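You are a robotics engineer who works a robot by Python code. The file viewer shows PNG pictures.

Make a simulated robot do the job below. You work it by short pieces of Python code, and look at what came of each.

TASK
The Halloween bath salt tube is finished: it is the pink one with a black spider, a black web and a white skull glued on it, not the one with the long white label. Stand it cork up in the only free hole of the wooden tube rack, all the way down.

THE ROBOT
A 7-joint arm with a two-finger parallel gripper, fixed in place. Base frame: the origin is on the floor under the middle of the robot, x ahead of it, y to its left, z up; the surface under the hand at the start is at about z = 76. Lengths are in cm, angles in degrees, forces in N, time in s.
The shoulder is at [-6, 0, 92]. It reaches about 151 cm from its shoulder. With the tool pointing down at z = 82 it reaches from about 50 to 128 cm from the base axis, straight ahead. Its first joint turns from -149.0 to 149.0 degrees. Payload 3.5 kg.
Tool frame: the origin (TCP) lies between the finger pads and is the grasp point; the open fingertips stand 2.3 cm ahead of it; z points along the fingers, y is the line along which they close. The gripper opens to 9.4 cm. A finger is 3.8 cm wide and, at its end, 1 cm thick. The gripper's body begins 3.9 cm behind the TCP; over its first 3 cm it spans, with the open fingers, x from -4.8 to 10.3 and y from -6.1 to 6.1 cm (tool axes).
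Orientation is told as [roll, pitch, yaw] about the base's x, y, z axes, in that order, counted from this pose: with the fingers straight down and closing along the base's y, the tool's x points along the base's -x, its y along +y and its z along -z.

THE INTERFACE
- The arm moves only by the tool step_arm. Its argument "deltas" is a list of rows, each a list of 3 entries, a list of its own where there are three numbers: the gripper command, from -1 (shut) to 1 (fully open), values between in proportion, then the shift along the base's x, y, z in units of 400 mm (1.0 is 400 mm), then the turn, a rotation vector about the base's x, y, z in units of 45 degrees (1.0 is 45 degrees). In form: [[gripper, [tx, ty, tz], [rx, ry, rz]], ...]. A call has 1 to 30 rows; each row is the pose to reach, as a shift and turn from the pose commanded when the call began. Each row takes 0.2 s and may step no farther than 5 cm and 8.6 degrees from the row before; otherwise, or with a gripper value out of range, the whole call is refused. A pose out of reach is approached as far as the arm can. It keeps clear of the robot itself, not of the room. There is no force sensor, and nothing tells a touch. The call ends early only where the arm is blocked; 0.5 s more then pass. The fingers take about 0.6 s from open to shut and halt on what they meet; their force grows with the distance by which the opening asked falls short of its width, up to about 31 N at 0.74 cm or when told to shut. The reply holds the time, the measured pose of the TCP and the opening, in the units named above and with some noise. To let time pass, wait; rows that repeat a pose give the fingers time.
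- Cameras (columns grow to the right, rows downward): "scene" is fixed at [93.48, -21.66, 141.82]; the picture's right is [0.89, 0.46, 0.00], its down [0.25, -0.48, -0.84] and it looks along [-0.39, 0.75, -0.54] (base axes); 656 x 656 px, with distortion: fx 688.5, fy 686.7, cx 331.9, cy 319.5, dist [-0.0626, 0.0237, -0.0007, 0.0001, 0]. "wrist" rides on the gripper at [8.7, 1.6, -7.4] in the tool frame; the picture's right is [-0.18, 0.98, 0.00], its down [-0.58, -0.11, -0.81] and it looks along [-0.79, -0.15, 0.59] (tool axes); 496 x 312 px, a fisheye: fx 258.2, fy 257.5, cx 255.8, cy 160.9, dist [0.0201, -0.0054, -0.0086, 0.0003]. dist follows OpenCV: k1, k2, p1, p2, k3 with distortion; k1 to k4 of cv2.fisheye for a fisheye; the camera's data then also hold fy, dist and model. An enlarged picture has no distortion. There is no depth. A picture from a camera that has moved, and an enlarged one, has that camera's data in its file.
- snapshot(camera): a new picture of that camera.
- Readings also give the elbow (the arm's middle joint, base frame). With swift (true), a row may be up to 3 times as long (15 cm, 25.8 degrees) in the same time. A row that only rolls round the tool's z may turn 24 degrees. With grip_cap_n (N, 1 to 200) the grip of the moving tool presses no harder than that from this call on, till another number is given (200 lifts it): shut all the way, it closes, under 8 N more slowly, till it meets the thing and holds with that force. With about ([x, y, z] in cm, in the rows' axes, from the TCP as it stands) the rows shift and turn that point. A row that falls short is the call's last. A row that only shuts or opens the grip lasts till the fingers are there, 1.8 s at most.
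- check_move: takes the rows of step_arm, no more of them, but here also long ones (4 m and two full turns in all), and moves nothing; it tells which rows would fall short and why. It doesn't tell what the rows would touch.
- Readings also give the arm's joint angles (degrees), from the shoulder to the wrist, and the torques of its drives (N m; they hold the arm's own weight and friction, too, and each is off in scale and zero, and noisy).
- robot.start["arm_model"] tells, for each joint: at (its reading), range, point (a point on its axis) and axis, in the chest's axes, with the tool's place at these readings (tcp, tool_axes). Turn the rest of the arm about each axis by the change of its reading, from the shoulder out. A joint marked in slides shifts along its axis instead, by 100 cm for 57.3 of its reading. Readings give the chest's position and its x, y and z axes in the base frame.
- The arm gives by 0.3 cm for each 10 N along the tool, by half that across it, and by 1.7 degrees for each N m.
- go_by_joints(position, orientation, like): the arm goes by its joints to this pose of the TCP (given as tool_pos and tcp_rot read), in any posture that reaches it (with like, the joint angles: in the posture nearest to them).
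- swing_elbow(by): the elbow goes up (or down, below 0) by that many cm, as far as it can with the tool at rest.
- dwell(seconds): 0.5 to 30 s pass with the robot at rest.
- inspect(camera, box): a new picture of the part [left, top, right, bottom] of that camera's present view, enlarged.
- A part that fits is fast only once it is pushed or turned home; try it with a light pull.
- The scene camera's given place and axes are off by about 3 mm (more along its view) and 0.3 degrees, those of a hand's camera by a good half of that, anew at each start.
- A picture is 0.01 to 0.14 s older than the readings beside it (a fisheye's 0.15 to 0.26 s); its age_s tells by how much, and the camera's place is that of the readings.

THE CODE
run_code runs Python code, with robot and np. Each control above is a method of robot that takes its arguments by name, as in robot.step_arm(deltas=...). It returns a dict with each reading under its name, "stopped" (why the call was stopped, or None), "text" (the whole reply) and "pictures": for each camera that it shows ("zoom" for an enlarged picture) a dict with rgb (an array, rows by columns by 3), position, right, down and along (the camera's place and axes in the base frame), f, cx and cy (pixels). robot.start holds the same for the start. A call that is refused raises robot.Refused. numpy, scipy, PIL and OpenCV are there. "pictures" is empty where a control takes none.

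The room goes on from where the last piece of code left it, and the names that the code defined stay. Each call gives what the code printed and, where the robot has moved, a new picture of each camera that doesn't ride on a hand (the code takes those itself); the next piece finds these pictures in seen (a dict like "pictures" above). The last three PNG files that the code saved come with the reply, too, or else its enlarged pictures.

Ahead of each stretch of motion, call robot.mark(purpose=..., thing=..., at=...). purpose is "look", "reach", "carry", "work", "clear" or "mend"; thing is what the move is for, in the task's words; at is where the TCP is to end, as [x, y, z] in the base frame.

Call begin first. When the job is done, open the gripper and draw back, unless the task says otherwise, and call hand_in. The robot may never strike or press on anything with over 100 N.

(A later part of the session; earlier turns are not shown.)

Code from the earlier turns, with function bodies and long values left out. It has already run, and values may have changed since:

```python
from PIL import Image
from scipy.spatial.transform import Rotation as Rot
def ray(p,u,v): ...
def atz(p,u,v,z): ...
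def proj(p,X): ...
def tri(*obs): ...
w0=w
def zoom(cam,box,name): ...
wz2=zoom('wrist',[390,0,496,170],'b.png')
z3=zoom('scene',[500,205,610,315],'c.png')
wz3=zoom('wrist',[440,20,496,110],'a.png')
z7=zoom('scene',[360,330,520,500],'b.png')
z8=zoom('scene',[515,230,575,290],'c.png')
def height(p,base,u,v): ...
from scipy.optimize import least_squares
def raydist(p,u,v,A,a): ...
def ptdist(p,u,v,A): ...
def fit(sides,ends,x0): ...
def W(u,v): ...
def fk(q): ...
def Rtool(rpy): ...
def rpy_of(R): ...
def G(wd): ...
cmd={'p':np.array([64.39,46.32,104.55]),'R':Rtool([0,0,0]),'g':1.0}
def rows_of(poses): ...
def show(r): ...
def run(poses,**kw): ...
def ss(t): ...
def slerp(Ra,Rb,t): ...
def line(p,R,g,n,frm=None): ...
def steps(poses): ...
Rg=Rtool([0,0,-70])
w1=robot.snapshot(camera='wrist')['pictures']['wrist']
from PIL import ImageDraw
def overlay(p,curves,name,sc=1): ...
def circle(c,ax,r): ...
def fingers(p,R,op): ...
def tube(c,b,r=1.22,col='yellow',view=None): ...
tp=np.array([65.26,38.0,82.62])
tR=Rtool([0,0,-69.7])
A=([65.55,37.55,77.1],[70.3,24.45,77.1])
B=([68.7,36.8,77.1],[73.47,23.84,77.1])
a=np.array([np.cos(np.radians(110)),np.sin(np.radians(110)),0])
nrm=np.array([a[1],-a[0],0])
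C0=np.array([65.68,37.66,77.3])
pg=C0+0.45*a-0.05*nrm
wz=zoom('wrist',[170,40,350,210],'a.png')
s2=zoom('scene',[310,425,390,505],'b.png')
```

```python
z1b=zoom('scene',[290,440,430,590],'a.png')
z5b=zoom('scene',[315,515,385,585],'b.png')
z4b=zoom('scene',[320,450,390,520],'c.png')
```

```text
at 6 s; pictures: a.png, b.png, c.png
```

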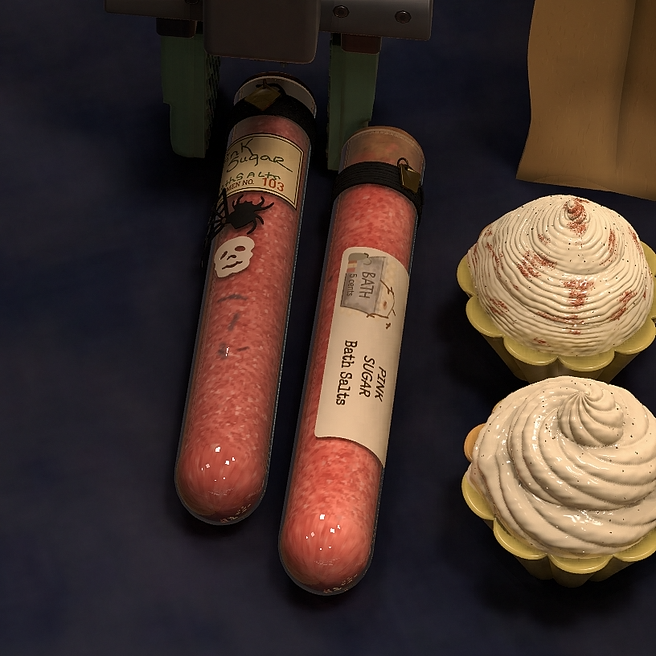

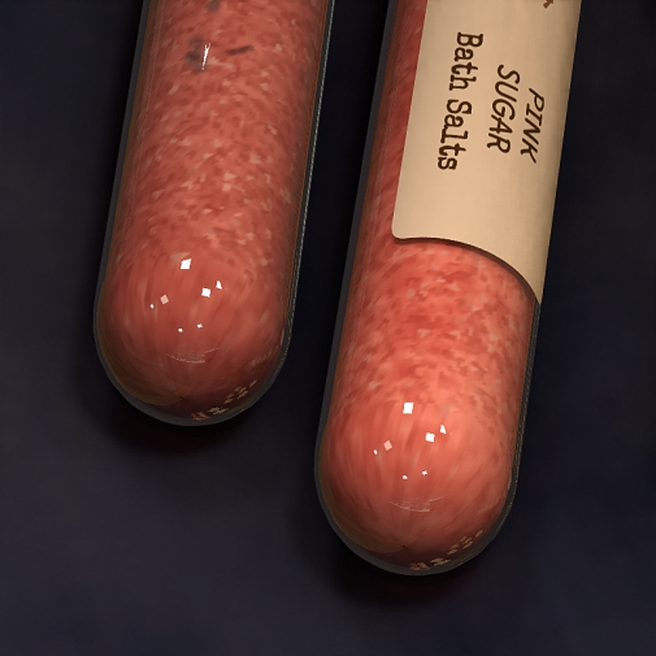

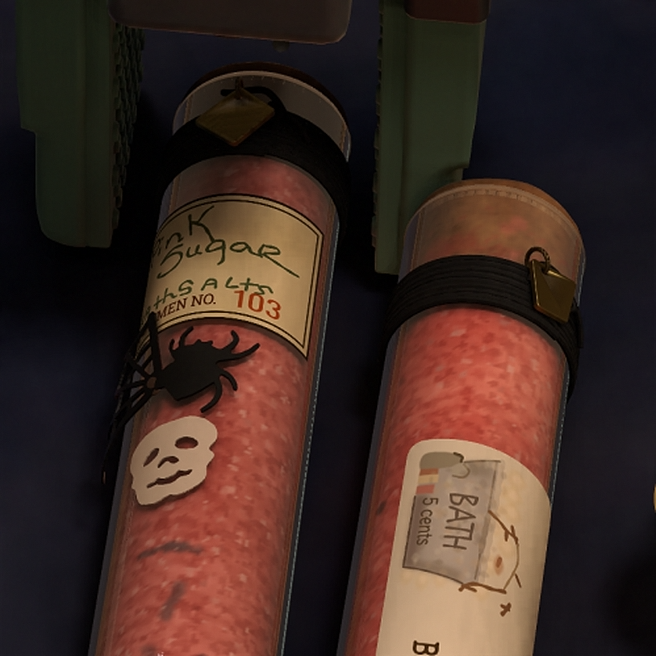

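```python
robot.mark(purpose='reach',thing='Halloween bath salt tube',at=pg.tolist())
r=run([(pg,Rg,-1.0)],grip_cap_n=30)
pl=pg-1.2*nrm+0.3*a+np.array([0,0,2.0])
robot.mark(purpose='carry',thing='Halloween bath salt tube',at=pl.tolist())
if r['opening']>2.0 and r['opening']<3.0:
    r=run(line(pl,Rg,-1.0,4))
wz=zoom('wrist',[170,40,350,210],'a.png'); z1c=zoom('scene',[290,440,430,590],'b.png')
```

```text
{'stopped': None, 'time_s': 6.7, 'tool_pos': [65.46, 37.88, 78.7], 'tcp_rot': [0.0, -0.1, -69.8], 'opening': 2.63, 'joint angles': [-27.8, 92.8, 7.4, 8.0, 0.1, -92.8, 97.6], 'joint torques': [-0.3, 27.26, -0.39, 2.41, 0.2, -0.64, 0.22]}
cmd [65.48 38.07 78.6 ] [  0.   0. -70.]
{'stopped': None, 'time_s': 8.1, 'tool_pos': [64.27, 37.89, 80.73], 'tcp_rot': [0.0, -0.2, -69.8], 'opening': 2.63, 'joint angles': [-28.3, 94.3, 7.1, 7.7, -0.1, -94.2, 98.1], 'joint torques': [0.64, 27.94, 0.94, 3.65, 0.07, -0.72, 0.26]}
cmd [64.25 37.94 80.6 ] [  0.   0. -70.]
at 8 s; pictures: scene, a.png, b.png
```

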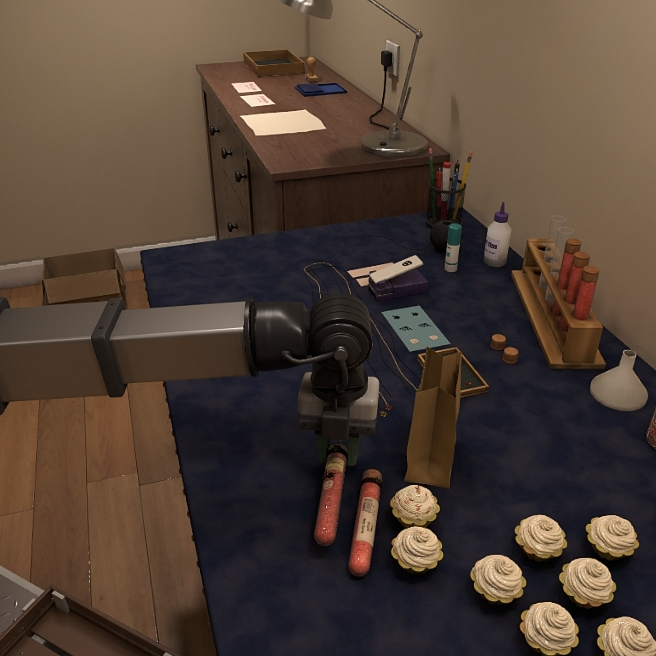

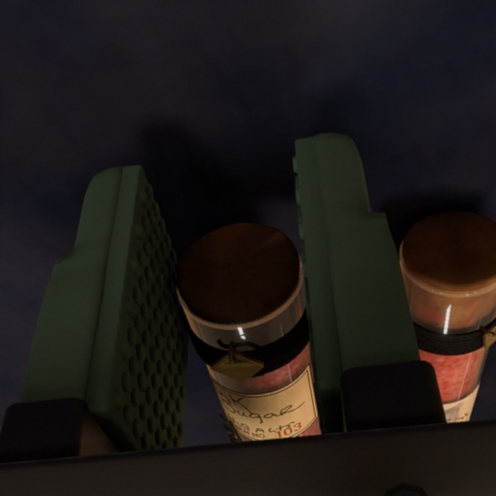

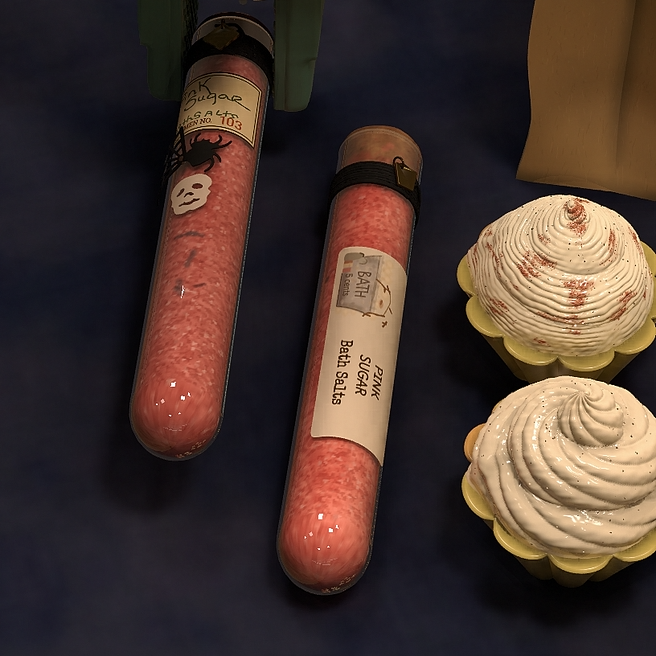

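```python
q0=np.array(r['joint angles'])
def full(x): return np.array([x[0],x[1],x[2]-0.3,x[2]+0.3,x[3],x[4],x[5]])
def ik(p,R,x0):
    def res(x):
        P,Q,_=fk(full(x)); return np.r_[P-p,Rot.from_matrix(Q@R.T).as_rotvec()*30]
    return least_squares(res,x0).x
hd=np.radians(27.0); h=np.array([np.cos(hd),np.sin(hd),0]); up=np.array([0,0,1.]); yy=np.cross(h,up)
Rp=np.stack([up,yy,h],1)
H=np.array([76.3,99.1,84.0])
P3=H-1.35*h; P3[2]=102.0
x0=ik(cmd['p'],cmd['R'],[-28.3,94.3,7.4,0,-94,98]); x1=ik(P3,Rp,[-54,95,15,90,29,90]); print(x0,x1)
Pf=P3.copy();Pf[2]=93; print(ik(Pf,Rp,x1))
P0=cmd['p'].copy();P1=np.array([60,38,106.]);P2=np.array([57,86,106.])
N=26; poses=[];xs=[];xp=x0.copy()
for i in range(1,N+1):
    t=ss(i/N)*0.7+0.3*(i/N) if 0 else ss(i/N)
    P=(1-t)**3*P0+3*t*(1-t)**2*P1+3*t*t*(1-t)*P2+t**3*P3
    u=np.clip((i-2.5)/(N-4.5),0,1); u=0.6*ss(u)+0.4*u
    wj=x0[3:]+(x1[3:]-x0[3:])*u
    s=least_squares(lambda y:fk(full(np.r_[y,wj]))[0]-P,xp[:3]).x; xp=np.r_[s,wj]
    Q=fk(full(xp))[1]; Q=Rot.from_matrix(Q).as_matrix(); poses.append((P,Q,-1.0)); xs.append(xp)
    tip=P+Q@np.array([-15.5,0,1.35])
    print(i,P,'tip',tip,'x',Q[:,0],'q',xp.round(0))
poses[-1]=(P3,Rp,-1.0)
print(steps(poses)); print(robot.check_move(deltas=rows_of(poses))['text'])
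```

```text
[-28.35  94.22   7.45  -0.06 -94.24  98.36] [-54.05  95.12  16.74  99.96  27.5   78.76]
[-54.05  90.53  16.61  91.08  27.05  88.74]
1 [64.19 37.94 80.93] tip [69.51 23.38 79.57] x [-0.34  0.94  0.  ] q [-28.  94.   7.  -0. -94.  98.]
2 [64.04 37.98 81.86] tip [69.38 23.44 80.48] x [-0.34  0.94  0.  ] q [-28.  95.   7.  -0. -94.  98.]
3 [63.79 38.14 83.31] tip [69.24 23.67 81.56] x [-0.35  0.94  0.03] q [-28.  96.   7.   1. -93.  98.]
4 [63.46 38.51 85.15] tip [69.14 24.26 82.57] x [-0.36  0.93  0.08] q [-28.  98.   7.   4. -90.  98.]
5 [63.07 39.23 87.28] tip [69.08 25.32 83.72] x [-0.38  0.92  0.15] q [-28.  99.   6.   7. -86.  97.]
6 [62.64 40.38 89.56] tip [69.09 27.01 84.93] x [-0.4   0.89  0.22] q [-28. 100.   6.  11. -81.  96.]
7 [62.21 42.08 91.89] tip [69.18 29.41 86.15] x [-0.43  0.85  0.3 ] q [-29. 102.   6.  15. -76.  95.]
8 [61.79 44.35 94.17] tip [69.34 32.59 87.32] x [-0.46  0.81  0.37] q [-29. 102.   6.  20. -70.  94.]
9 [61.43 47.22 96.3 ] tip [69.52 36.54 88.39] x [-0.49  0.74  0.45] q [-30. 103.   6.  25. -64.  93.]
10 [61.16 50.66 98.22] tip [69.72 41.2  89.3 ] x [-0.52  0.67  0.52] q [-32. 103.   6.  31. -57.  92.]
11 [61.03 54.6  99.88] tip [69.89 46.45 90.02] x [-0.54  0.6   0.6 ] q [-34. 102.   6.  36. -50.  91.]
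12 [ 61.06  58.94 101.25] tip [70.03 52.11 90.53] x [-0.54  0.51  0.66] q [-36. 101.   6.  42. -43.  90.]
13 [ 61.29  63.55 102.33] tip [70.16 58.01 90.81] x [-0.54  0.43  0.72] q [-39. 100.   7.  48. -35.  89.]
14 [ 61.75  68.29 103.11] tip [70.3  63.92 90.87] x [-0.51  0.36  0.78] q [-41.  99.   8.  54. -28.  88.]
15 [ 62.44  72.99 103.62] tip [70.49 69.67 90.73] x [-0.48  0.29  0.83] q [-44.  98.   9.  60. -21.  86.]
16 [ 63.36  77.52 103.88] tip [70.77 75.1  90.42] x [-0.43  0.23  0.87] q [-46.  97.  10.  66. -13.  85.]
17 [ 64.5   81.75 103.95] tip [71.15 80.06 89.98] x [-0.38  0.18  0.91] q [-48.  97.  11.  72.  -7.  84.]
18 [ 65.84  85.56 103.85] tip [71.64 84.47 89.46] x [-0.32  0.14  0.94] q [-50.  96.  12.  77.   0.  83.]
19 [ 67.31  88.89 103.64] tip [72.24 88.27 88.89] x [-0.26  0.1   0.96] q [-51.  96.  13.  82.   6.  82.]
20 [ 68.87  91.68 103.35] tip [72.91 91.45 88.33] x [-0.2   0.07  0.98] q [-52.  95.  14.  87.  12.  81.]
21 [ 70.42  93.94 103.03] tip [73.61 94.01 87.8 ] x [-0.14  0.05  0.99] q [-53.  95.  15.  91.  17.  80.]
22 [ 71.89  95.69 102.71] tip [74.3  96.   87.34] x [-0.08  0.03  1.  ] q [-54.  95.  15.  95.  21.  80.]
23 [ 73.18  96.97 102.43] tip [74.93 97.47 86.97] x [-0.04  0.01  1.  ] q [-54.  95.  16.  98.  25.  79.]
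24 [ 74.2   97.83 102.2 ] tip [75.42 98.47 86.7 ] x [-0. -0.  1.] q [-54.  95.  16. 100.  27.  79.]
25 [ 74.86  98.32 102.05] tip [76.07 98.94 86.55] x [-0. -0.  1.] q [-54.  95.  17. 100.  27.  79.]
26 [ 75.1   98.49 102.  ] tip [76.3 99.1 86.5] x [-0. -0.  1.] q [-54.  95.  17. 100.  27.  79.]
(np.float64(4.819042047808886), np.float64(8.362278724463682))
every row is in reach
at 8 s; pictures: scene
```

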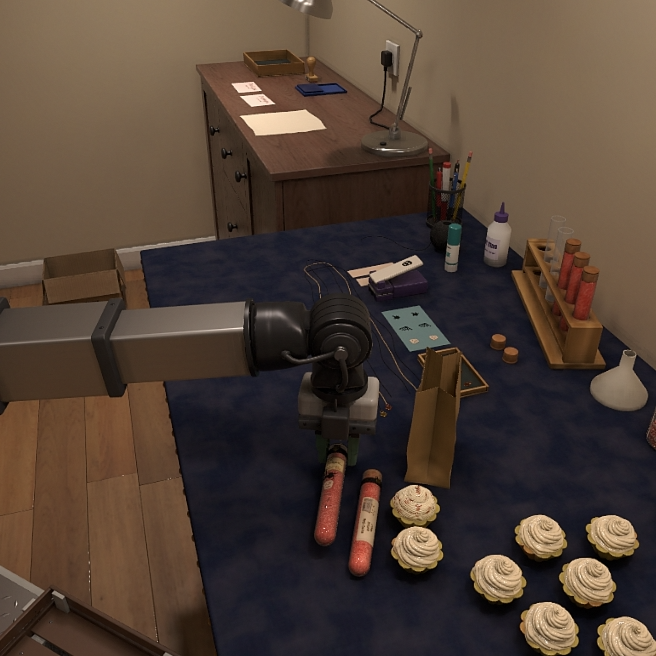

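```python
P1=np.array([53,37,110.]);P2=np.array([54,84,107.])
N=29; poses=[];xp=x0.copy();clear=[]
bag=np.array([[x,y,z] for x,y in np.linspace([72.4,39],[69.9,49.5],8) for z in np.linspace(76,92,9)])
for i in range(1,N+1):
    t=ss(i/N)
    P=(1-t)**3*P0+3*t*(1-t)**2*P1+3*t*t*(1-t)*P2+t**3*P3
    u=np.clip((i-2.5)/(N-4.5),0,1); u=0.6*ss(u)+0.4*u
    wj=x0[3:]+(x1[3:]-x0[3:])*u
    s=least_squares(lambda y:fk(full(np.r_[y,wj]))[0]-P,xp[:3]).x; xp=np.r_[s,wj]
    Q=Rot.from_matrix(fk(full(xp))[1]).as_matrix(); poses.append((P,Q,-1.0))
    tb=np.array([P+Q@np.array([-s_,0,1.35]) for s_ in np.linspace(0,15.5,10)])
    clear.append((np.linalg.norm(tb[:,None]-bag[None],axis=2).min()-1.3,tb[-1,2],np.linalg.norm(tb[-1,:2]-[78.3,94.7])-2.6,xp[2]))
poses[-1]=(P3,Rp,-1.0); clear=np.array(clear); print(clear.min(0)); print(clear[:,1])
st=steps(poses); chk=robot.check_move(deltas=rows_of(poses))['text']; print(st,chk)
if st[0]<5 and st[1]<8.6 and 'every row' in chk and clear[:,0].min()>3.5:
    robot.mark(purpose='carry',thing='Halloween bath salt tube',at=P3.tolist())
    r=run(poses)
    w2=robot.snapshot(camera='wrist')['pictures']['wrist']; Image.fromarray(w2['rgb']).resize((992,624),Image.BICUBIC).save('a.png')
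    s3=zoom('scene',[470,130,620,280],'b.png'); z8b=zoom('scene',[510,210,580,280],'c.png')
```

```text
[ 2.16 79.55  1.8   4.53]
[79.55 80.4  81.45 82.5  83.71 85.04 86.4  87.76 89.04 90.19 91.16 91.91
 92.43 92.71 92.75 92.58 92.23 91.73 91.12 90.45 89.75 89.06 88.42 87.85
 87.37 86.98 86.71 86.55 86.5 ]
(np.float64(4.321642337638281), np.float64(7.515276989567682)) every row is in reach
at 8 s; pictures: scene
```

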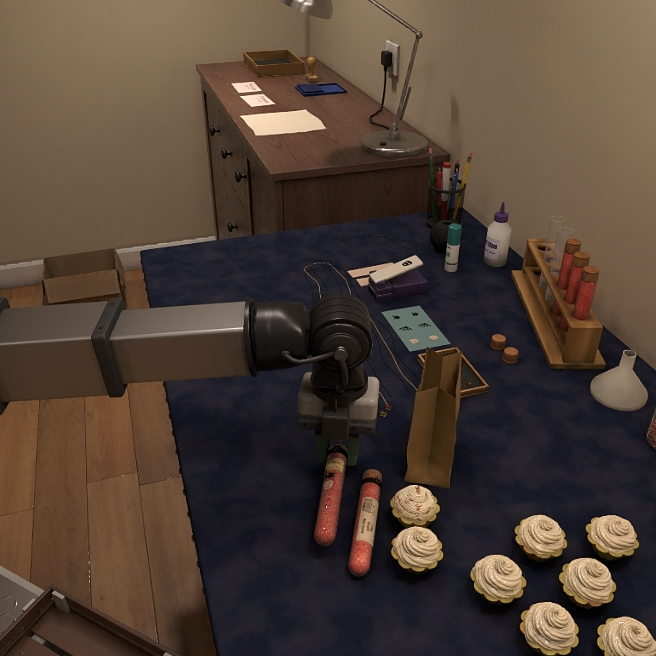

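```python
bf=atz(z7,275,64,91.2); print(bf)
bag=np.array([[x,y,z] for x,y in np.linspace([72.9,39.2],bf[:2],8) for z in np.linspace(76,91.5,9)])
P1=np.array([52,36,116.]);P2=np.array([54,87,107.])
N=29; poses=[];xp=x0.copy();clear=[]
for i in range(1,N+1):
    t=ss(i/N)
    P=(1-t)**3*P0+3*t*(1-t)**2*P1+3*t*t*(1-t)*P2+t**3*P3
    u=np.clip((i-2.5)/(N-4.5),0,1); u=0.6*ss(u)+0.4*u
    wj=x0[3:]+(x1[3:]-x0[3:])*u
    s=least_squares(lambda y:fk(full(np.r_[y,wj]))[0]-P,xp[:3]).x; xp=np.r_[s,wj]
    Q=Rot.from_matrix(fk(full(xp))[1]).as_matrix(); poses.append((P,Q,-1.0))
    tb=np.array([P+Q@np.array([-s_,0,1.35]) for s_ in np.linspace(0,15.5,10)])
    clear.append((np.linalg.norm(tb[:,None]-bag[None],axis=2).min()-1.3,tb[-1,2],np.linalg.norm(tb[-1,:2]-[78.3,94.7])-2.6,xp[2]))
poses[-1]=(P3,Rp,-1.0); clear=np.array(clear); print(clear.min(0)); print(clear[:,1])
st=steps(poses); chk=robot.check_move(deltas=rows_of(poses))['text']; print(st,chk)
if st[0]<5 and st[1]<8.6 and 'every row' in chk and clear[:,0].min()>3.3:
    robot.mark(purpose='carry',thing='Halloween bath salt tube',at=P3.tolist())
    r=run(poses)
    w2=robot.snapshot(camera='wrist')['pictures']['wrist']; Image.fromarray(w2['rgb']).resize((992,624),Image.BICUBIC).save('a.png')
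    s3=zoom('scene',[470,130,620,280],'b.png'); z8b=zoom('scene',[510,210,580,280],'c.png')
```

```text
[71.08 48.11 91.2 ]
[ 4.93 79.61  1.98  4.51]
[79.61 80.63 81.94 83.32 84.9  86.6  88.32 89.99 91.53 92.85 93.91 94.65
 95.07 95.17 94.97 94.51 93.85 93.04 92.14 91.2  90.27 89.4  88.62 87.95
 87.41 87.   86.71 86.55 86.5 ]
(np.float64(4.440615635002607), np.float64(7.633667821309198)) every row is in reach
{'stopped': None, 'time_s': 14.2, 'tool_pos': [74.96, 98.37, 101.84], 'tcp_rot': [42.6, 89.8, -110.2], 'opening': 2.63, 'joint angles': [-54.0, 95.2, 16.5, 16.9, 100.5, 27.3, 78.3], 'joint torques': [-0.26, 40.94, 1.02, 3.98, -0.5, -0.99, 0.26]}
code15:18: UserWarning: Gimbal lock detected. Setting third angle to zero since it is not possible to uniquely determine all angles.
  r=run(poses)
cmd [ 75.1   98.49 102.  ] [153.  90.   0.]
at 14 s; pictures: scene, a.png, b.png, c.png
```

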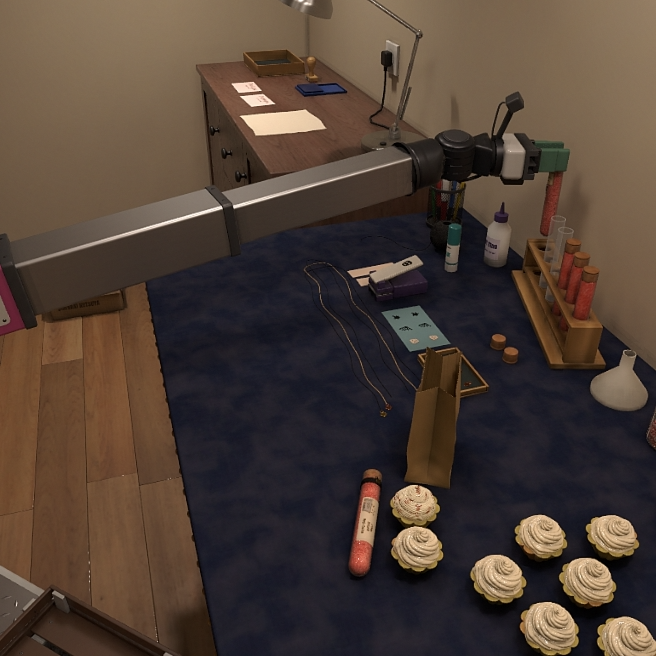

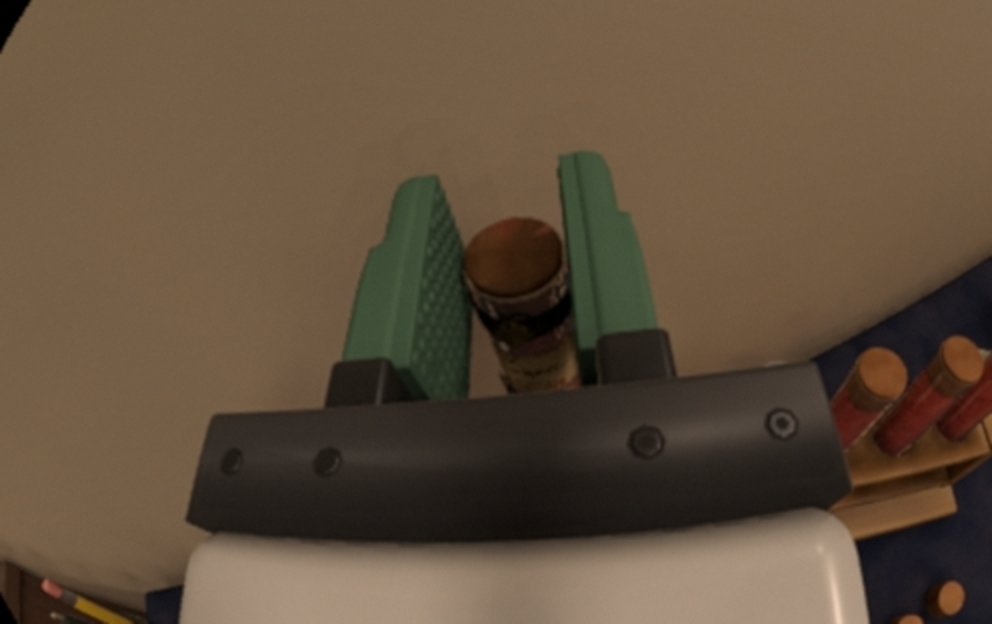

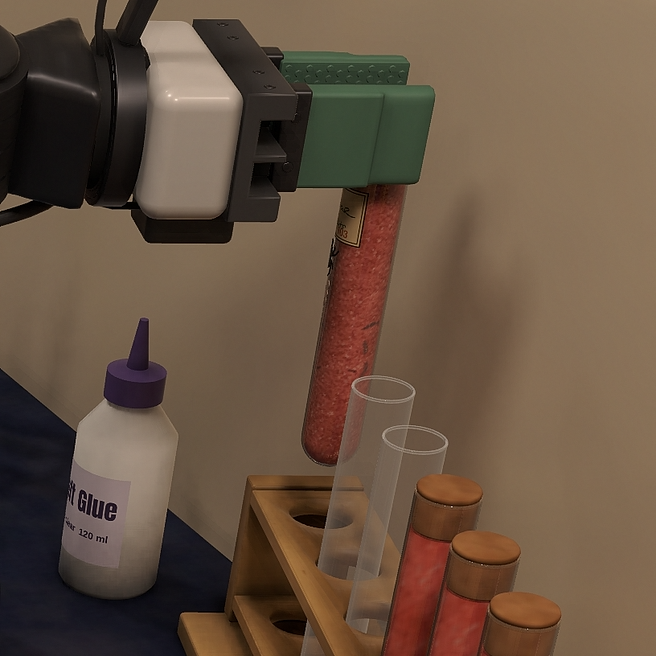

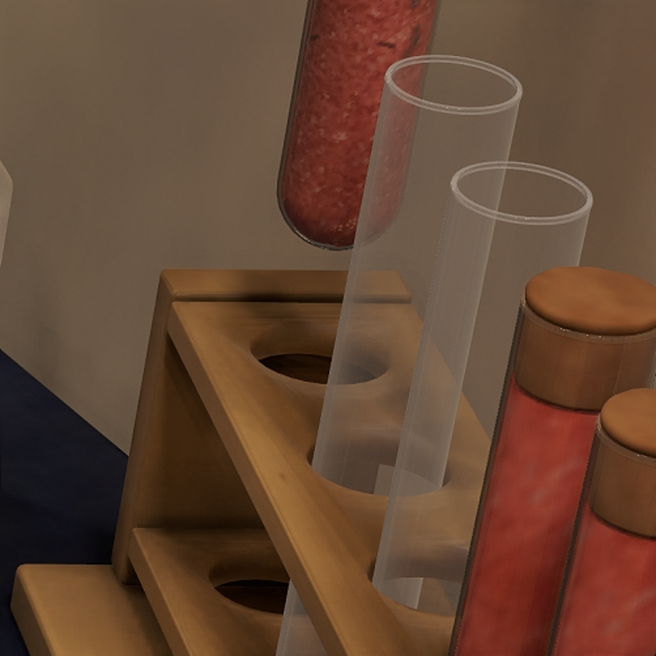

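```python
import warnings; warnings.filterwarnings('ignore')
wr=zoom('wrist',[400,160,496,280],'a.png'); Image.fromarray(wr['rgb']).resize((992,992),Image.BICUBIC).save('a.png')
print({k:v for k,v in wr.items() if k!='rgb'})
sr=zoom('scene',[530,260,620,375],'b.png')
sf=zoom('scene',[515,125,585,195],'c.png')
```

```text
{'position': array([ 69.06,  93.7 , 110.76]), 'right': array([ 0.45, -0.88, -0.18]), 'down': array([-0.77, -0.27, -0.58]), 'along': array([ 0.46,  0.4 , -0.8 ]), 'f': 562.1, 'cx': -349.2, 'cy': 39.1, 'age_s': 0.187}
at 14 s; pictures: a.png, b.png, c.png
```

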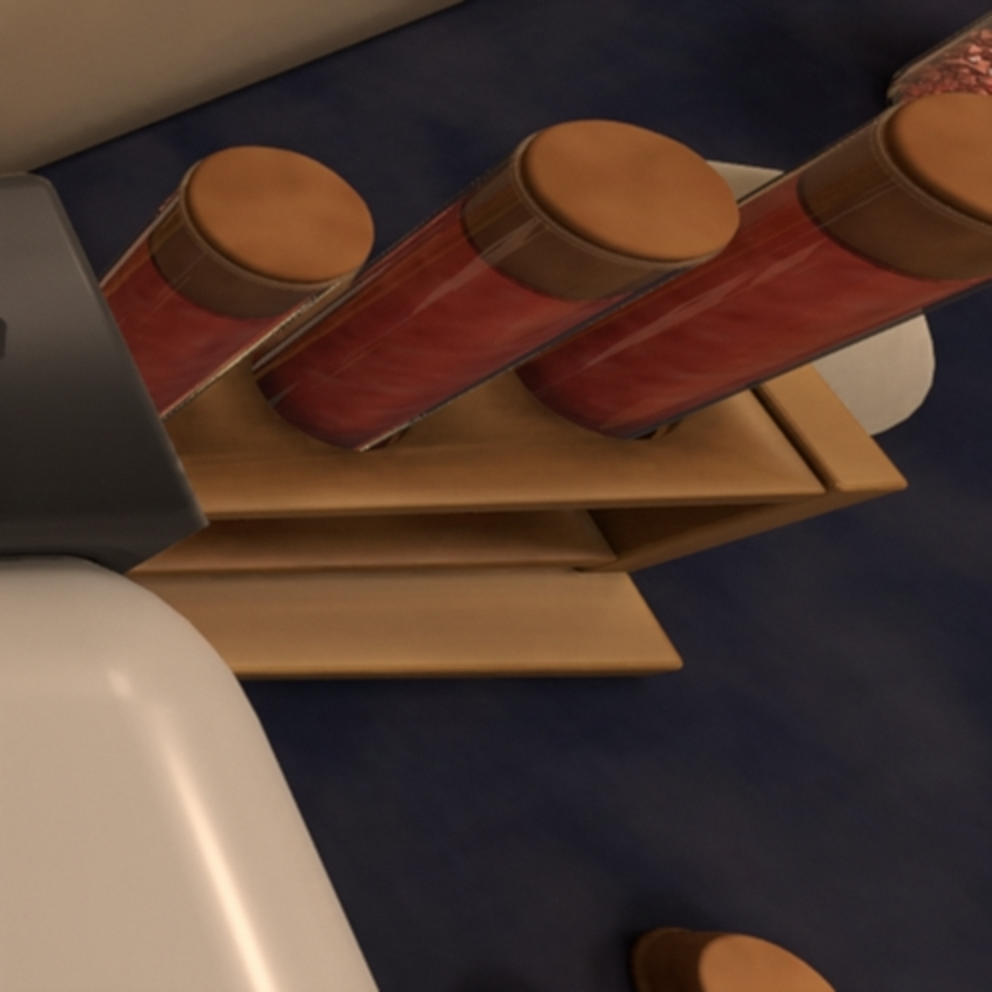

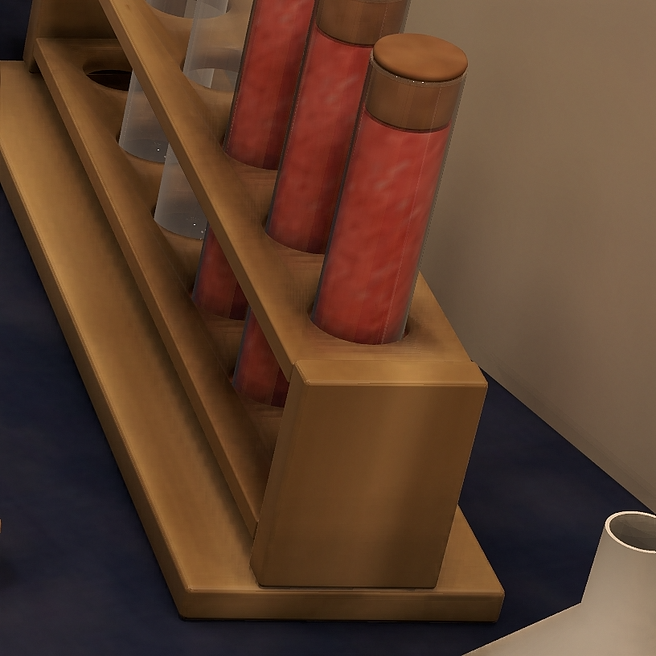

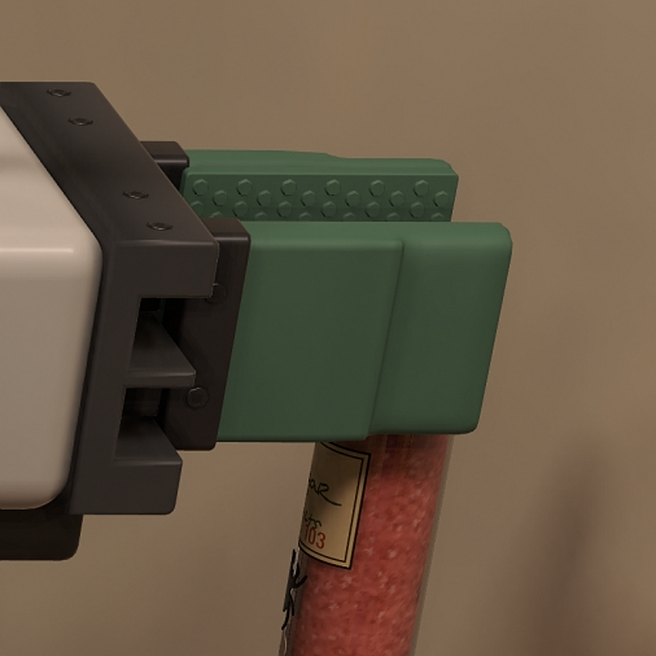

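```python
def WR(u,v): return (wr,(u+.5)/2-.5,(v+.5)/2-.5)
wzA=dict(wz); wzA.update({k:w1[k] for k in('position','right','down','along')})  # first close wrist zoom (same box)
def adj(p,dt,dr,local):
    M=np.stack([p['right'],p['down'],p['along']],1); q=dict(p)
    M2=M@Rot.from_rotvec(np.radians(dr)).as_matrix(); q['position']=np.array(p['position'])+M@dt
    q['right'],q['down'],q['along']=M2.T; return q
tpn=np.array([74.96,98.37,101.84]); Rn=Rtool([42.6,89.8,-110.2])
names=['skull','charm','lc1','lc2','c1','c2','c3']
init=np.array([[67.7,30.6,78.5],[65.8,36.4,78.7],[74.9,74.8,77.7],[77.7,72.2,77.7],[86.6,77.5,92.5],[84.5,81.8,92.5],[82.3,86.1,92.5]])
def model(x):
    L=dict(zip(names,x[12:33].reshape(-1,3)))
    cx,cy,th,ztop,hl,hw,bw,zb,T_,sp,bl=x[33:44]
    e=np.array([np.cos(th),np.sin(th),0]); n=np.array([e[1],-e[0],0]); c=np.array([cx,cy,0])
    P=lambda s,t,z:c+s*e+t*n+z*up
    L.update(nTF=P(-hl,-hw,ztop),nTB=P(-hl,hw,ztop),fTF=P(hl,-hw,ztop),fTB=P(hl,hw,ztop),nBF=P(-bl,-bw,zb),nBB=P(-bl,bw,zb),fBF=P(bl,-bw,zb),nGF=P(-bl,-bw,T_),nGB=P(-bl,bw,T_),h6=P(2.5*sp,0,ztop),h1=P(-2.5*sp,0,ztop),
      r1=P(-2.5*sp,0,0),r2=P(-1.5*sp,0,0),r3=P(-.5*sp,0,0))
    t1=np.array([65.26,38.0,82.62]);R1=Rtool([0,0,-69.7])
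    L.update(fa=t1+R1@[-1.9,-2.24,2.3],fb=t1+R1@[-1.9,2.24,2.3],fc=tpn+Rn@[1.9,-1.35,2.3],fd=tpn+Rn@[1.9,1.35,2.3],
      fe=t1+R1@[1.9,-2.24,2.3],ff=t1+R1@[1.9,2.24,2.3],fg=t1+R1@[-1.9,-2.24,2.3])
    return L
OS=[('nTF',sr,303,383),('nTB',sr,486,386),('nBF',sr,187,589),('nBB',sr,502,594),('nGF',sr,183,619),('nGB',sr,500,622),('fTF',z8b,161,270),('fTB',z8b,401,271),('fBF',z8b,19,566),('h6',z8,319,198),
 ('c1',z3,541,385),('c2',z3,487,300),('c3',z3,437,221),('lc1',z7,549,35),('lc2',z7,598,86),('skull',s2,234,606),('charm',s2,288,306),
 ('fa',s2,143,232),('fb',s2,433,261),('fc',sf,458,176),('fd',sf,502,222)]
OW=[('nTF',*WR(906,486)),('nBF',*WR(683,665)),('c3',*WR(281,215)),('c2',*WR(632,190)),('lc2',w2,949/2,597/2),
 ('c1',wz2,260,479),('c2',wz2,309,465),('c3',wz2,369,450),('lc1',wz3,60,238),('lc2',w0,850/2,113/2),('skull',*W(463,470)),('charm',*W(696,308)),
 ('skull',wzA,275,369),('charm',wzA,250,234),('fe',wzA,96,173),('ff',wzA,346,130),('fg',wzA,152,298)]
def res(x,verbose=False):
    L=model(x); out=[]
    for O,o,sg in((OS,0,0.05),(OW,6,0.09)):
        for n,p,u,v in O:
            q=adj(p,x[o:o+3],x[o+3:o+6],True); oo,d=ray(q,u,v); e=np.cross(L[n]-oo,d)
            s=sg*(2 if n[0]=='f' and n[1] in 'abcdefg' else 1)
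            out+=list(e/s)
            if verbose: print(o,n,round(np.linalg.norm(e),2),end=' | ')
    out+=list(x[0:3]/[.3,.3,.5])+list(x[3:6]/.3)+list(x[6:9]/.18)+list(x[9:12]/.18)
    for k in '123': out+=list((L['c'+k]-L['r'+k])[:2]/0.15)
    out+=[(x[41]-76.0)/0.2]
    return np.array(out)
xi=np.r_[np.zeros(12),init.ravel(),81.4,88.3,np.radians(116.4),84,15.5,2.4,4.4,77.4,76,4.8,15.5]
sol=least_squares(res,xi); x=sol.x; res(x,True); print(); print(x[:12]); print(x[33:],np.degrees(x[35]))
L=model(x); print({k:L[k] for k in['h6','c1','c2','c3','r1','r2','r3','skull']})
J=sol.jac; Cv=np.linalg.inv(J.T@J); Jh=np.array([(model(x+1e-4*np.eye(len(x))[i])['h6']-L['h6'])/1e-4 for i in range(len(x))]).T; print('sd',np.sqrt(np.diag(Jh@Cv@Jh.T)))
SC=lambda p:adj(p,x[0:3],x[3:6],True)
ck=tpn+Rn@[-0.28,0,1.35]; bc=tpn+Rn@[-0.28-13.93,0,1.35]; print(ck,bc)
hole=[(circle(L['h6'],up,1.38),'lime'),(np.array([L['h6'],L['h6']+18*up]),'lime')]
s3c=SC(s3); overlay(s3c,tube(ck,bc,1.25,view=s3c)+hole+fingers(tpn,Rn,2.63),'a.png',2)
z8c=SC(z8b); overlay(z8c,tube(ck,bc,1.25,view=z8c)+hole,'b.png',1)
```

```text
0 nTF 0.05 | 0 nTB 0.05 | 0 nBF 0.04 | 0 nBB 0.05 | 0 nGF 0.04 | 0 nGB 0.1 | 0 fTF 0.03 | 0 fTB 0.07 | 0 fBF 0.03 | 0 h6 0.09 | 0 c1 0.01 | 0 c2 0.01 | 0 c3 0.04 | 0 lc1 0.04 | 0 lc2 0.01 | 0 skull 0.02 | 0 charm 0.01 | 0 fa 0.04 | 0 fb 0.08 | 0 fc 0.09 | 0 fd 0.12 | 6 nTF 0.08 | 6 nBF 0.06 | 6 c3 0.06 | 6 c2 0.02 | 6 lc2 0.07 | 6 c1 0.06 | 6 c2 0.03 | 6 c3 0.14 | 6 lc1 0.12 | 6 lc2 0.06 | 6 skull 0.03 | 6 charm 0.06 | 6 skull 0.04 | 6 charm 0.05 | 6 fe 0.08 | 6 ff 0.07 | 6 fg 0.16 | 
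[ 0.15 -0.2  -0.2   0.02  0.21 -0.02  0.07 -0.03  0.13  0.   -0.12 -0.08]
[81.75 88.75  2.03 84.1  15.53  2.48  4.43 77.11 76.12  4.74 15.54] 116.10071144577232
{'h6': array([76.54, 99.39, 84.1 ]), 'c1': array([87.01, 77.99, 92.37]), 'c2': array([84.88, 82.32, 92.33]), 'c3': array([82.75, 86.64, 92.36]), 'r1': array([86.96, 78.12,  0.  ]), 'r2': array([84.87, 82.37,  0.  ]), 'r3': array([82.79, 86.63,  0.  ]), 'skull': array([67.78, 30.71, 78.52])}
sd [0.08 0.16 0.07]
[ 76.16  98.99 101.56] [76.14 98.94 87.63]
at 14 s; pictures: a.png, b.png
```

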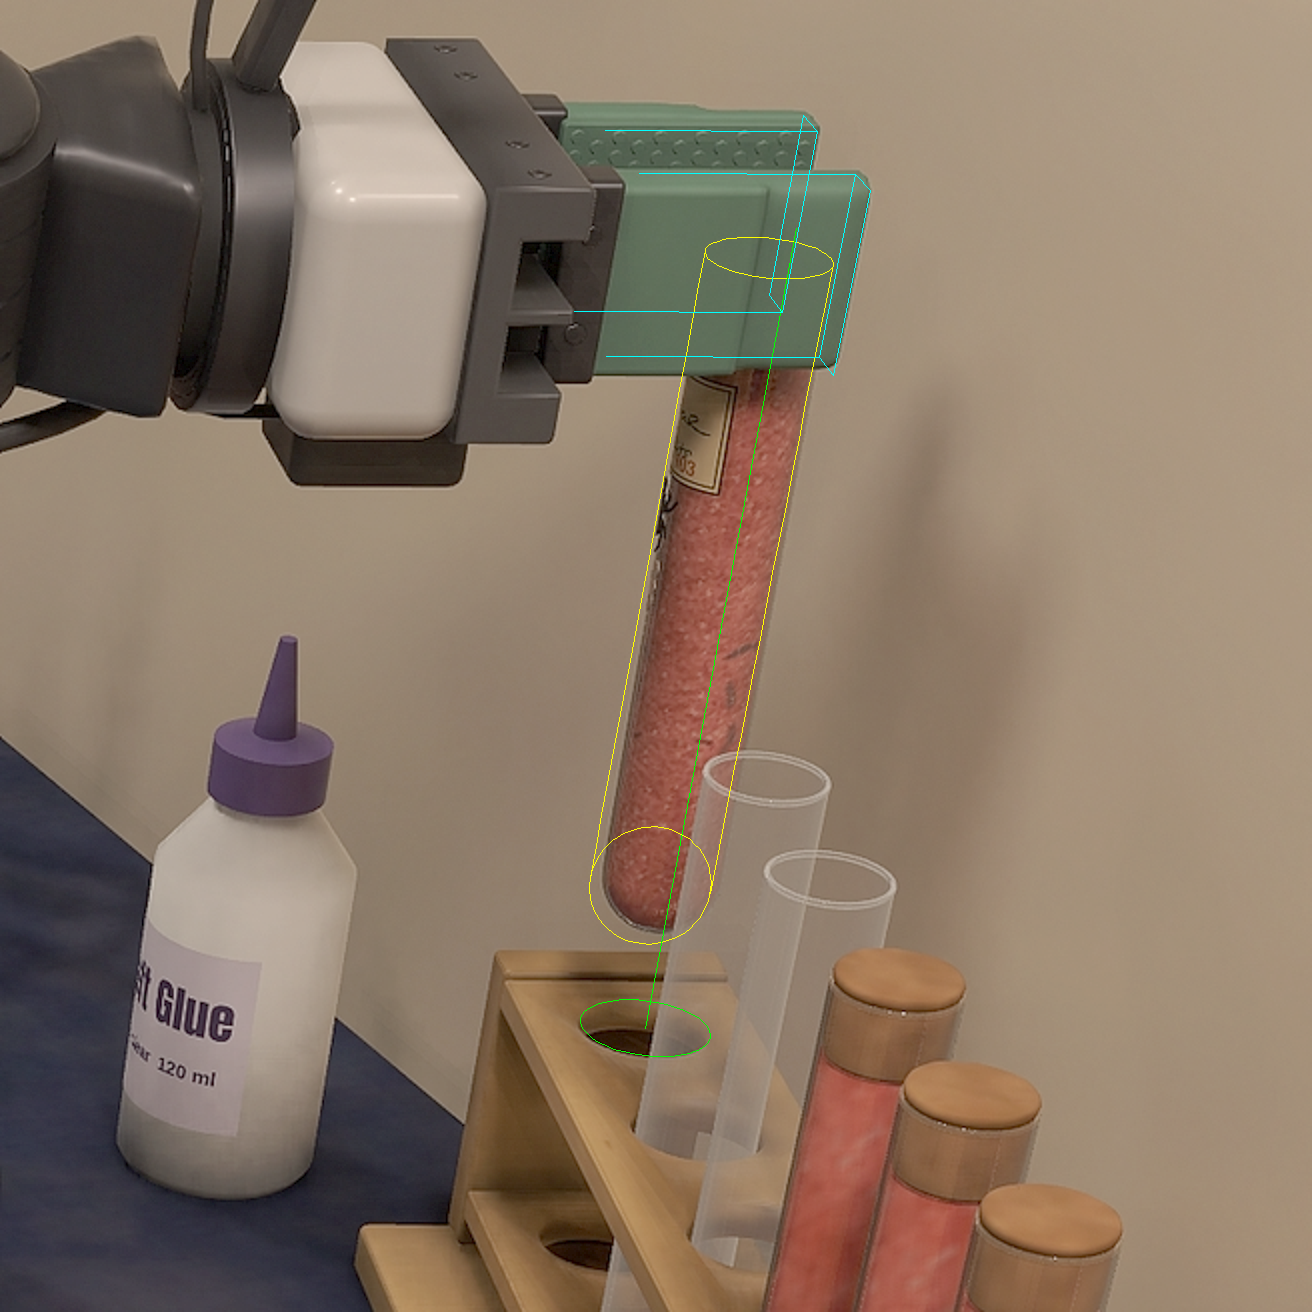

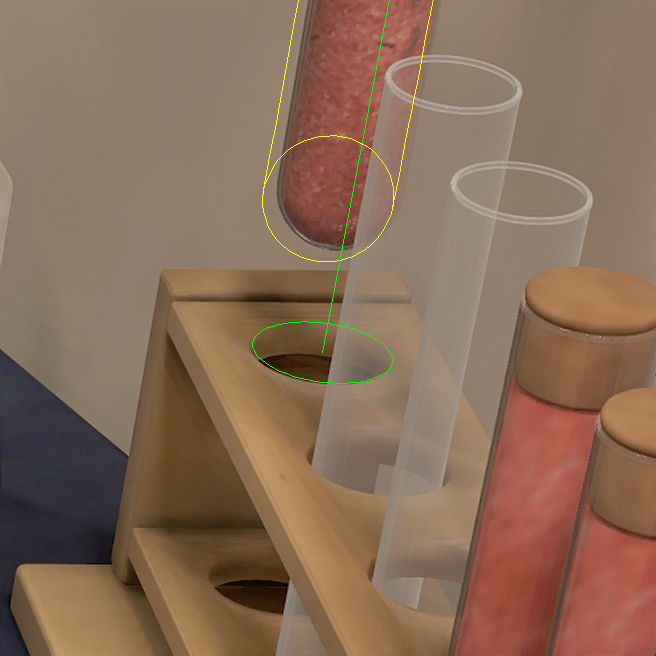

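```python
def intool(p,t,R):
    q=dict(p); q['position']=R.T@(np.array(p['position'])-t)
    for k in('right','down','along'): q[k]=R.T@np.array(p[k])
    return q
WC=lambda p:adj(p,x[6:9],x[9:12],True)
tl=np.array([64.27,37.89,80.73]);Rl=Rtool([0,-0.2,-69.8])
v1=intool(SC(z1c),tl,Rl); v2=intool(SC(z8b),tpn,Rn)
bt,e=tri((v1,176.5,414.5),(v2,341,187)); print('bottom centre in tool',bt,e)
wn=zoom('wrist',[170,40,350,210],'a.png'); v3=intool(WC(wn),tpn,Rn); v4=intool(WC(wz),tl,Rl)
o,d=ray(v4,241,270); print('cork face at y=0..',[o+d*(xx-o[0])/d[0] for xx in(-0.1,-0.3,-0.5)])
ckt=np.array([-0.25,0,1.35])
overlay(v1,tube(ckt,bt,1.25,view=v1),'b.png',1)
overlay(v3,tube(ckt,bt,1.25,view=v3),'a.png',2)
v5=intool(SC(s3),tpn,Rn); overlay(v5,tube(ckt,bt,1.25,view=v5),'c.png',2)
print('bottom centre now',tpn+Rn@bt,'hole',L['h6'])
```

```text
bottom centre in tool [-14.06  -0.06   1.66] [0.1, 0.1]
cork face at y=0.. [array([-0.1 , -0.02,  1.14]), array([-0.3 , -0.05,  1.33]), array([-0.5 , -0.09,  1.53])]
bottom centre now [76.39 99.13 87.78] hole [76.54 99.39 84.1 ]
at 14 s; pictures: b.png, a.png, c.png
```

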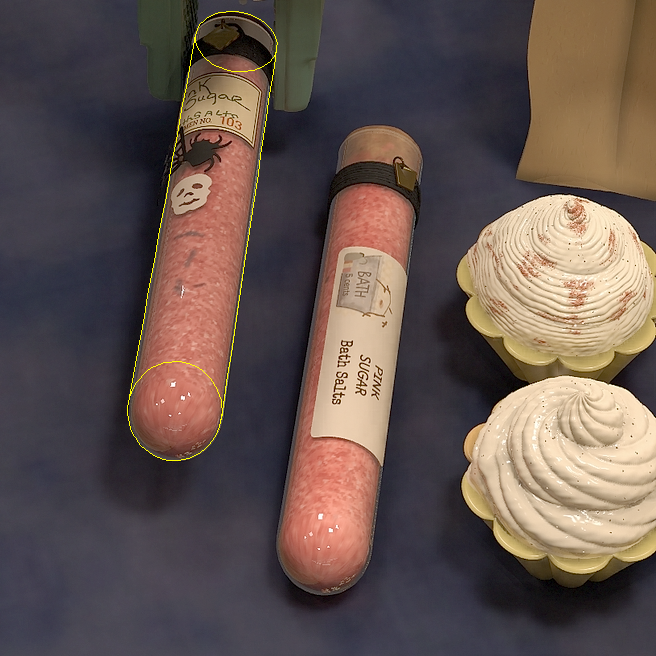

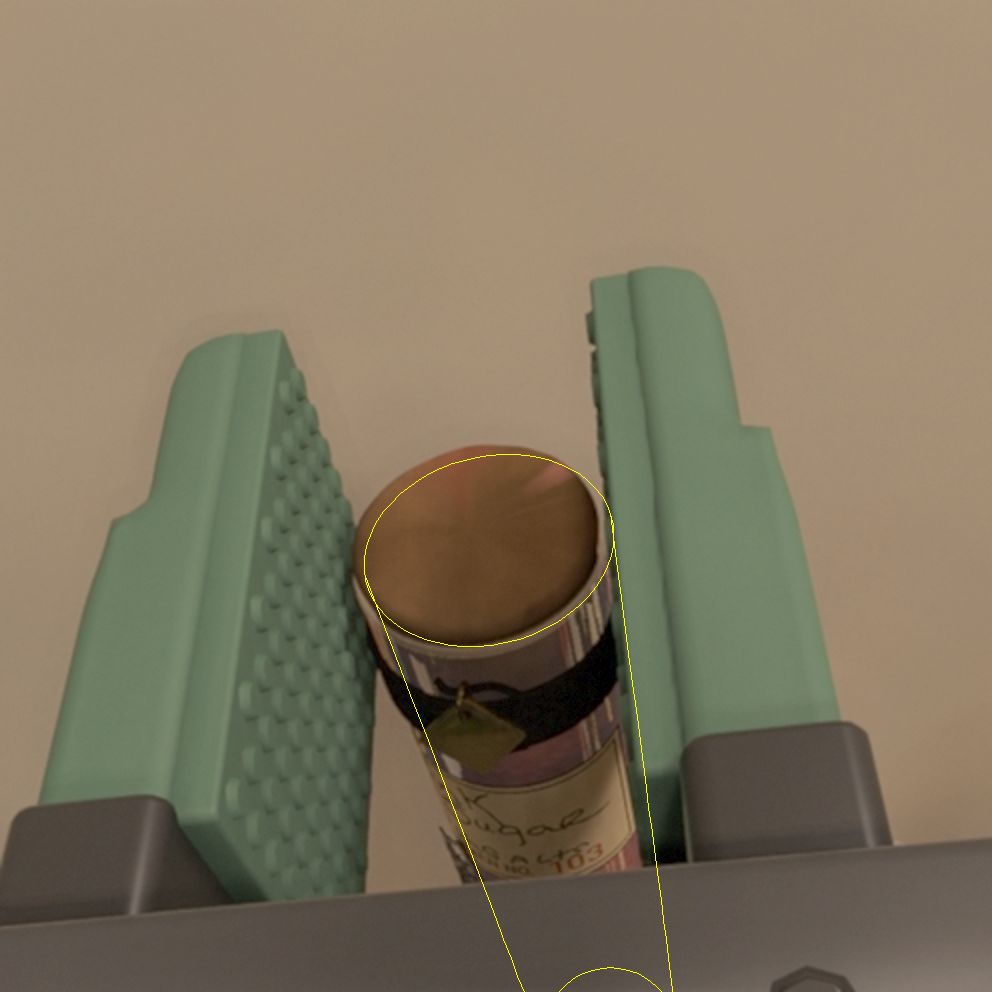

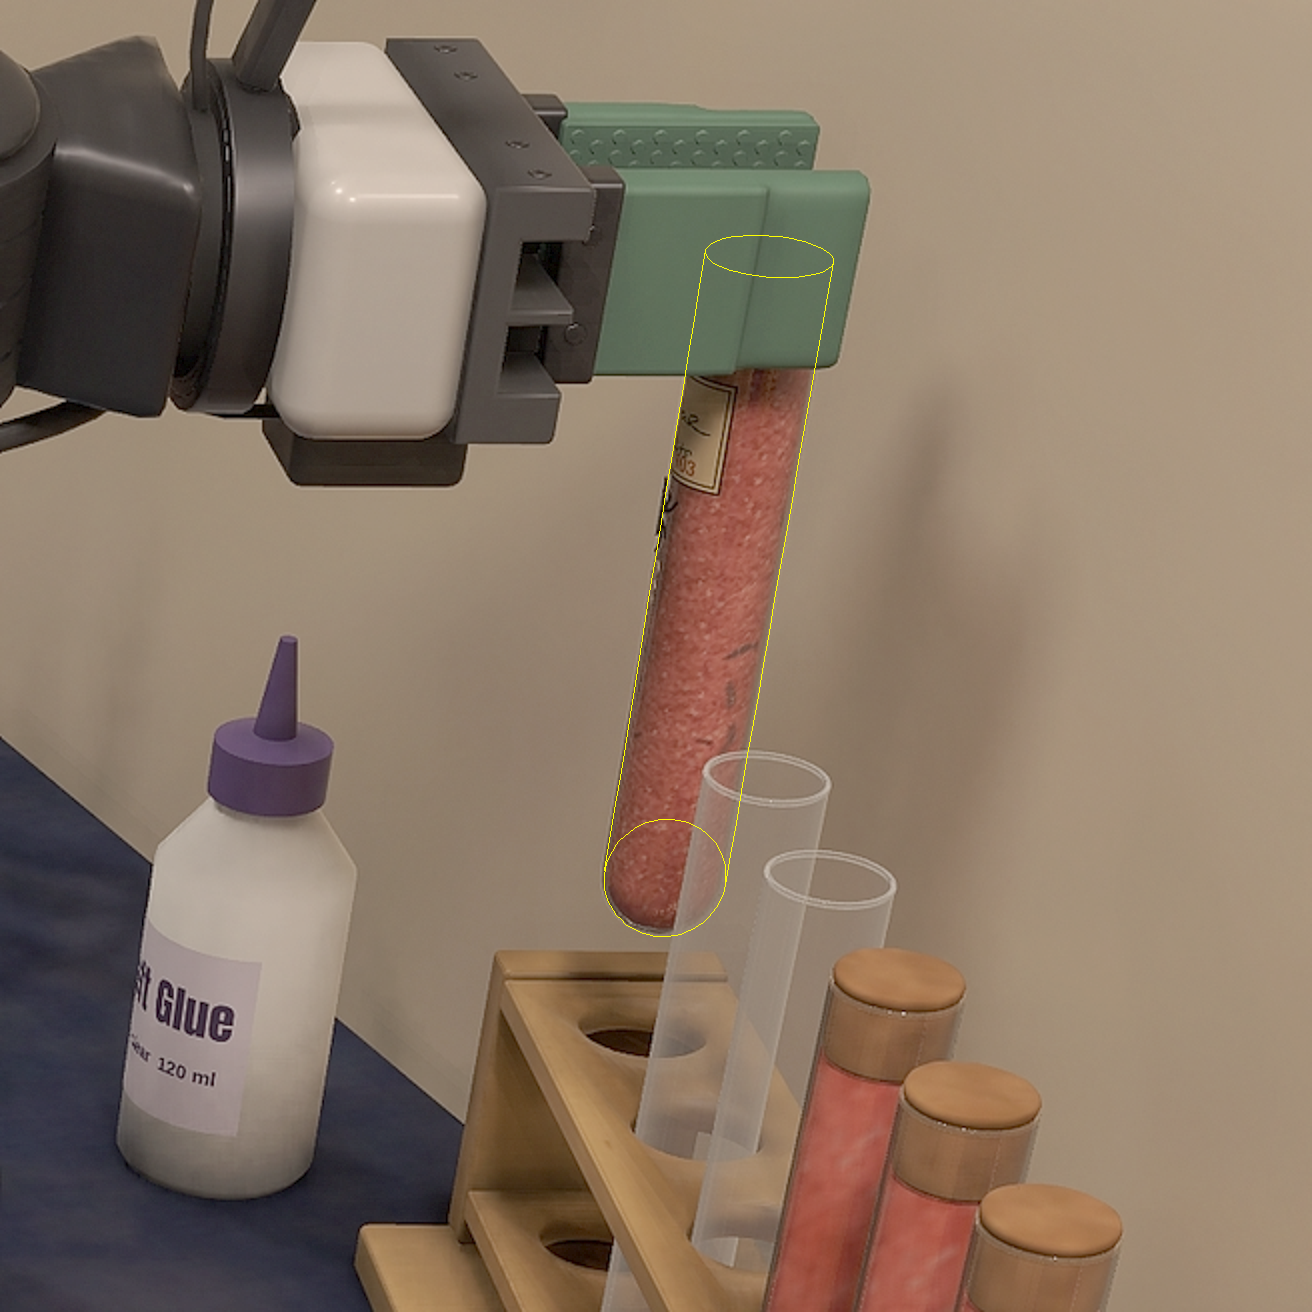

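```python
axt=(ckt-bt)/np.linalg.norm(ckt-bt)
axw=Rp@axt; rv=np.cross(axw,up); Ri=Rot.from_rotvec(rv/np.linalg.norm(rv)*np.arcsin(np.linalg.norm(rv))).as_matrix()@Rp
Hc=np.array([76.50,99.35,84.1])
def tcp_for(zc): return np.array([Hc[0],Hc[1],zc])-Ri@bt
bias=np.array([0.08,0.08,0.08])
pi1=tcp_for(83.6)+bias; print(pi1,tcp_for(83.6))
n=7; p0=cmd['p'].copy(); Ra=cmd['R']
poses=[(p0+(pi1-p0)*np.array([ss(i/3),ss(i/3),ss(i/n)]),slerp(Ra,Ri,ss(i/3)),-1.0) for i in range(1,n+1)]
robot.mark(purpose='carry',thing='Halloween bath salt tube',at=pi1.tolist())
r=run(poses)
t_=np.array(r['tool_pos']);R_=Rtool(r['tcp_rot']); print('bottom',t_+R_@bt,'top',t_+R_@ckt)
z8d=zoom('scene',[510,210,580,280],'c.png'); s4=zoom('scene',[470,140,620,290],'b.png')
q=SC(z8d); overlay(q,tube(t_+R_@ckt,t_+R_@bt,1.25,view=q)+hole,'a.png',2)
```

```text
[75.38 98.82 97.77] [75.3  98.74 97.69]
{'stopped': None, 'time_s': 16.1, 'tool_pos': [75.18, 98.87, 97.71], 'tcp_rot': [-9.8, 89.1, -162.6], 'opening': 2.63, 'joint angles': [-54.0, 93.2, 16.5, 17.0, 98.5, 27.0, 81.2], 'joint torques': [2.63, 41.86, -1.13, 1.94, -0.57, -0.56, -0.09]}
cmd [75.38 98.82 97.77] [  10.33   88.7  -142.67]
bottom [76.42 99.61 83.63] top [76.38 99.49 97.44]
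at 16 s; pictures: scene, c.png, b.png, a.png
```

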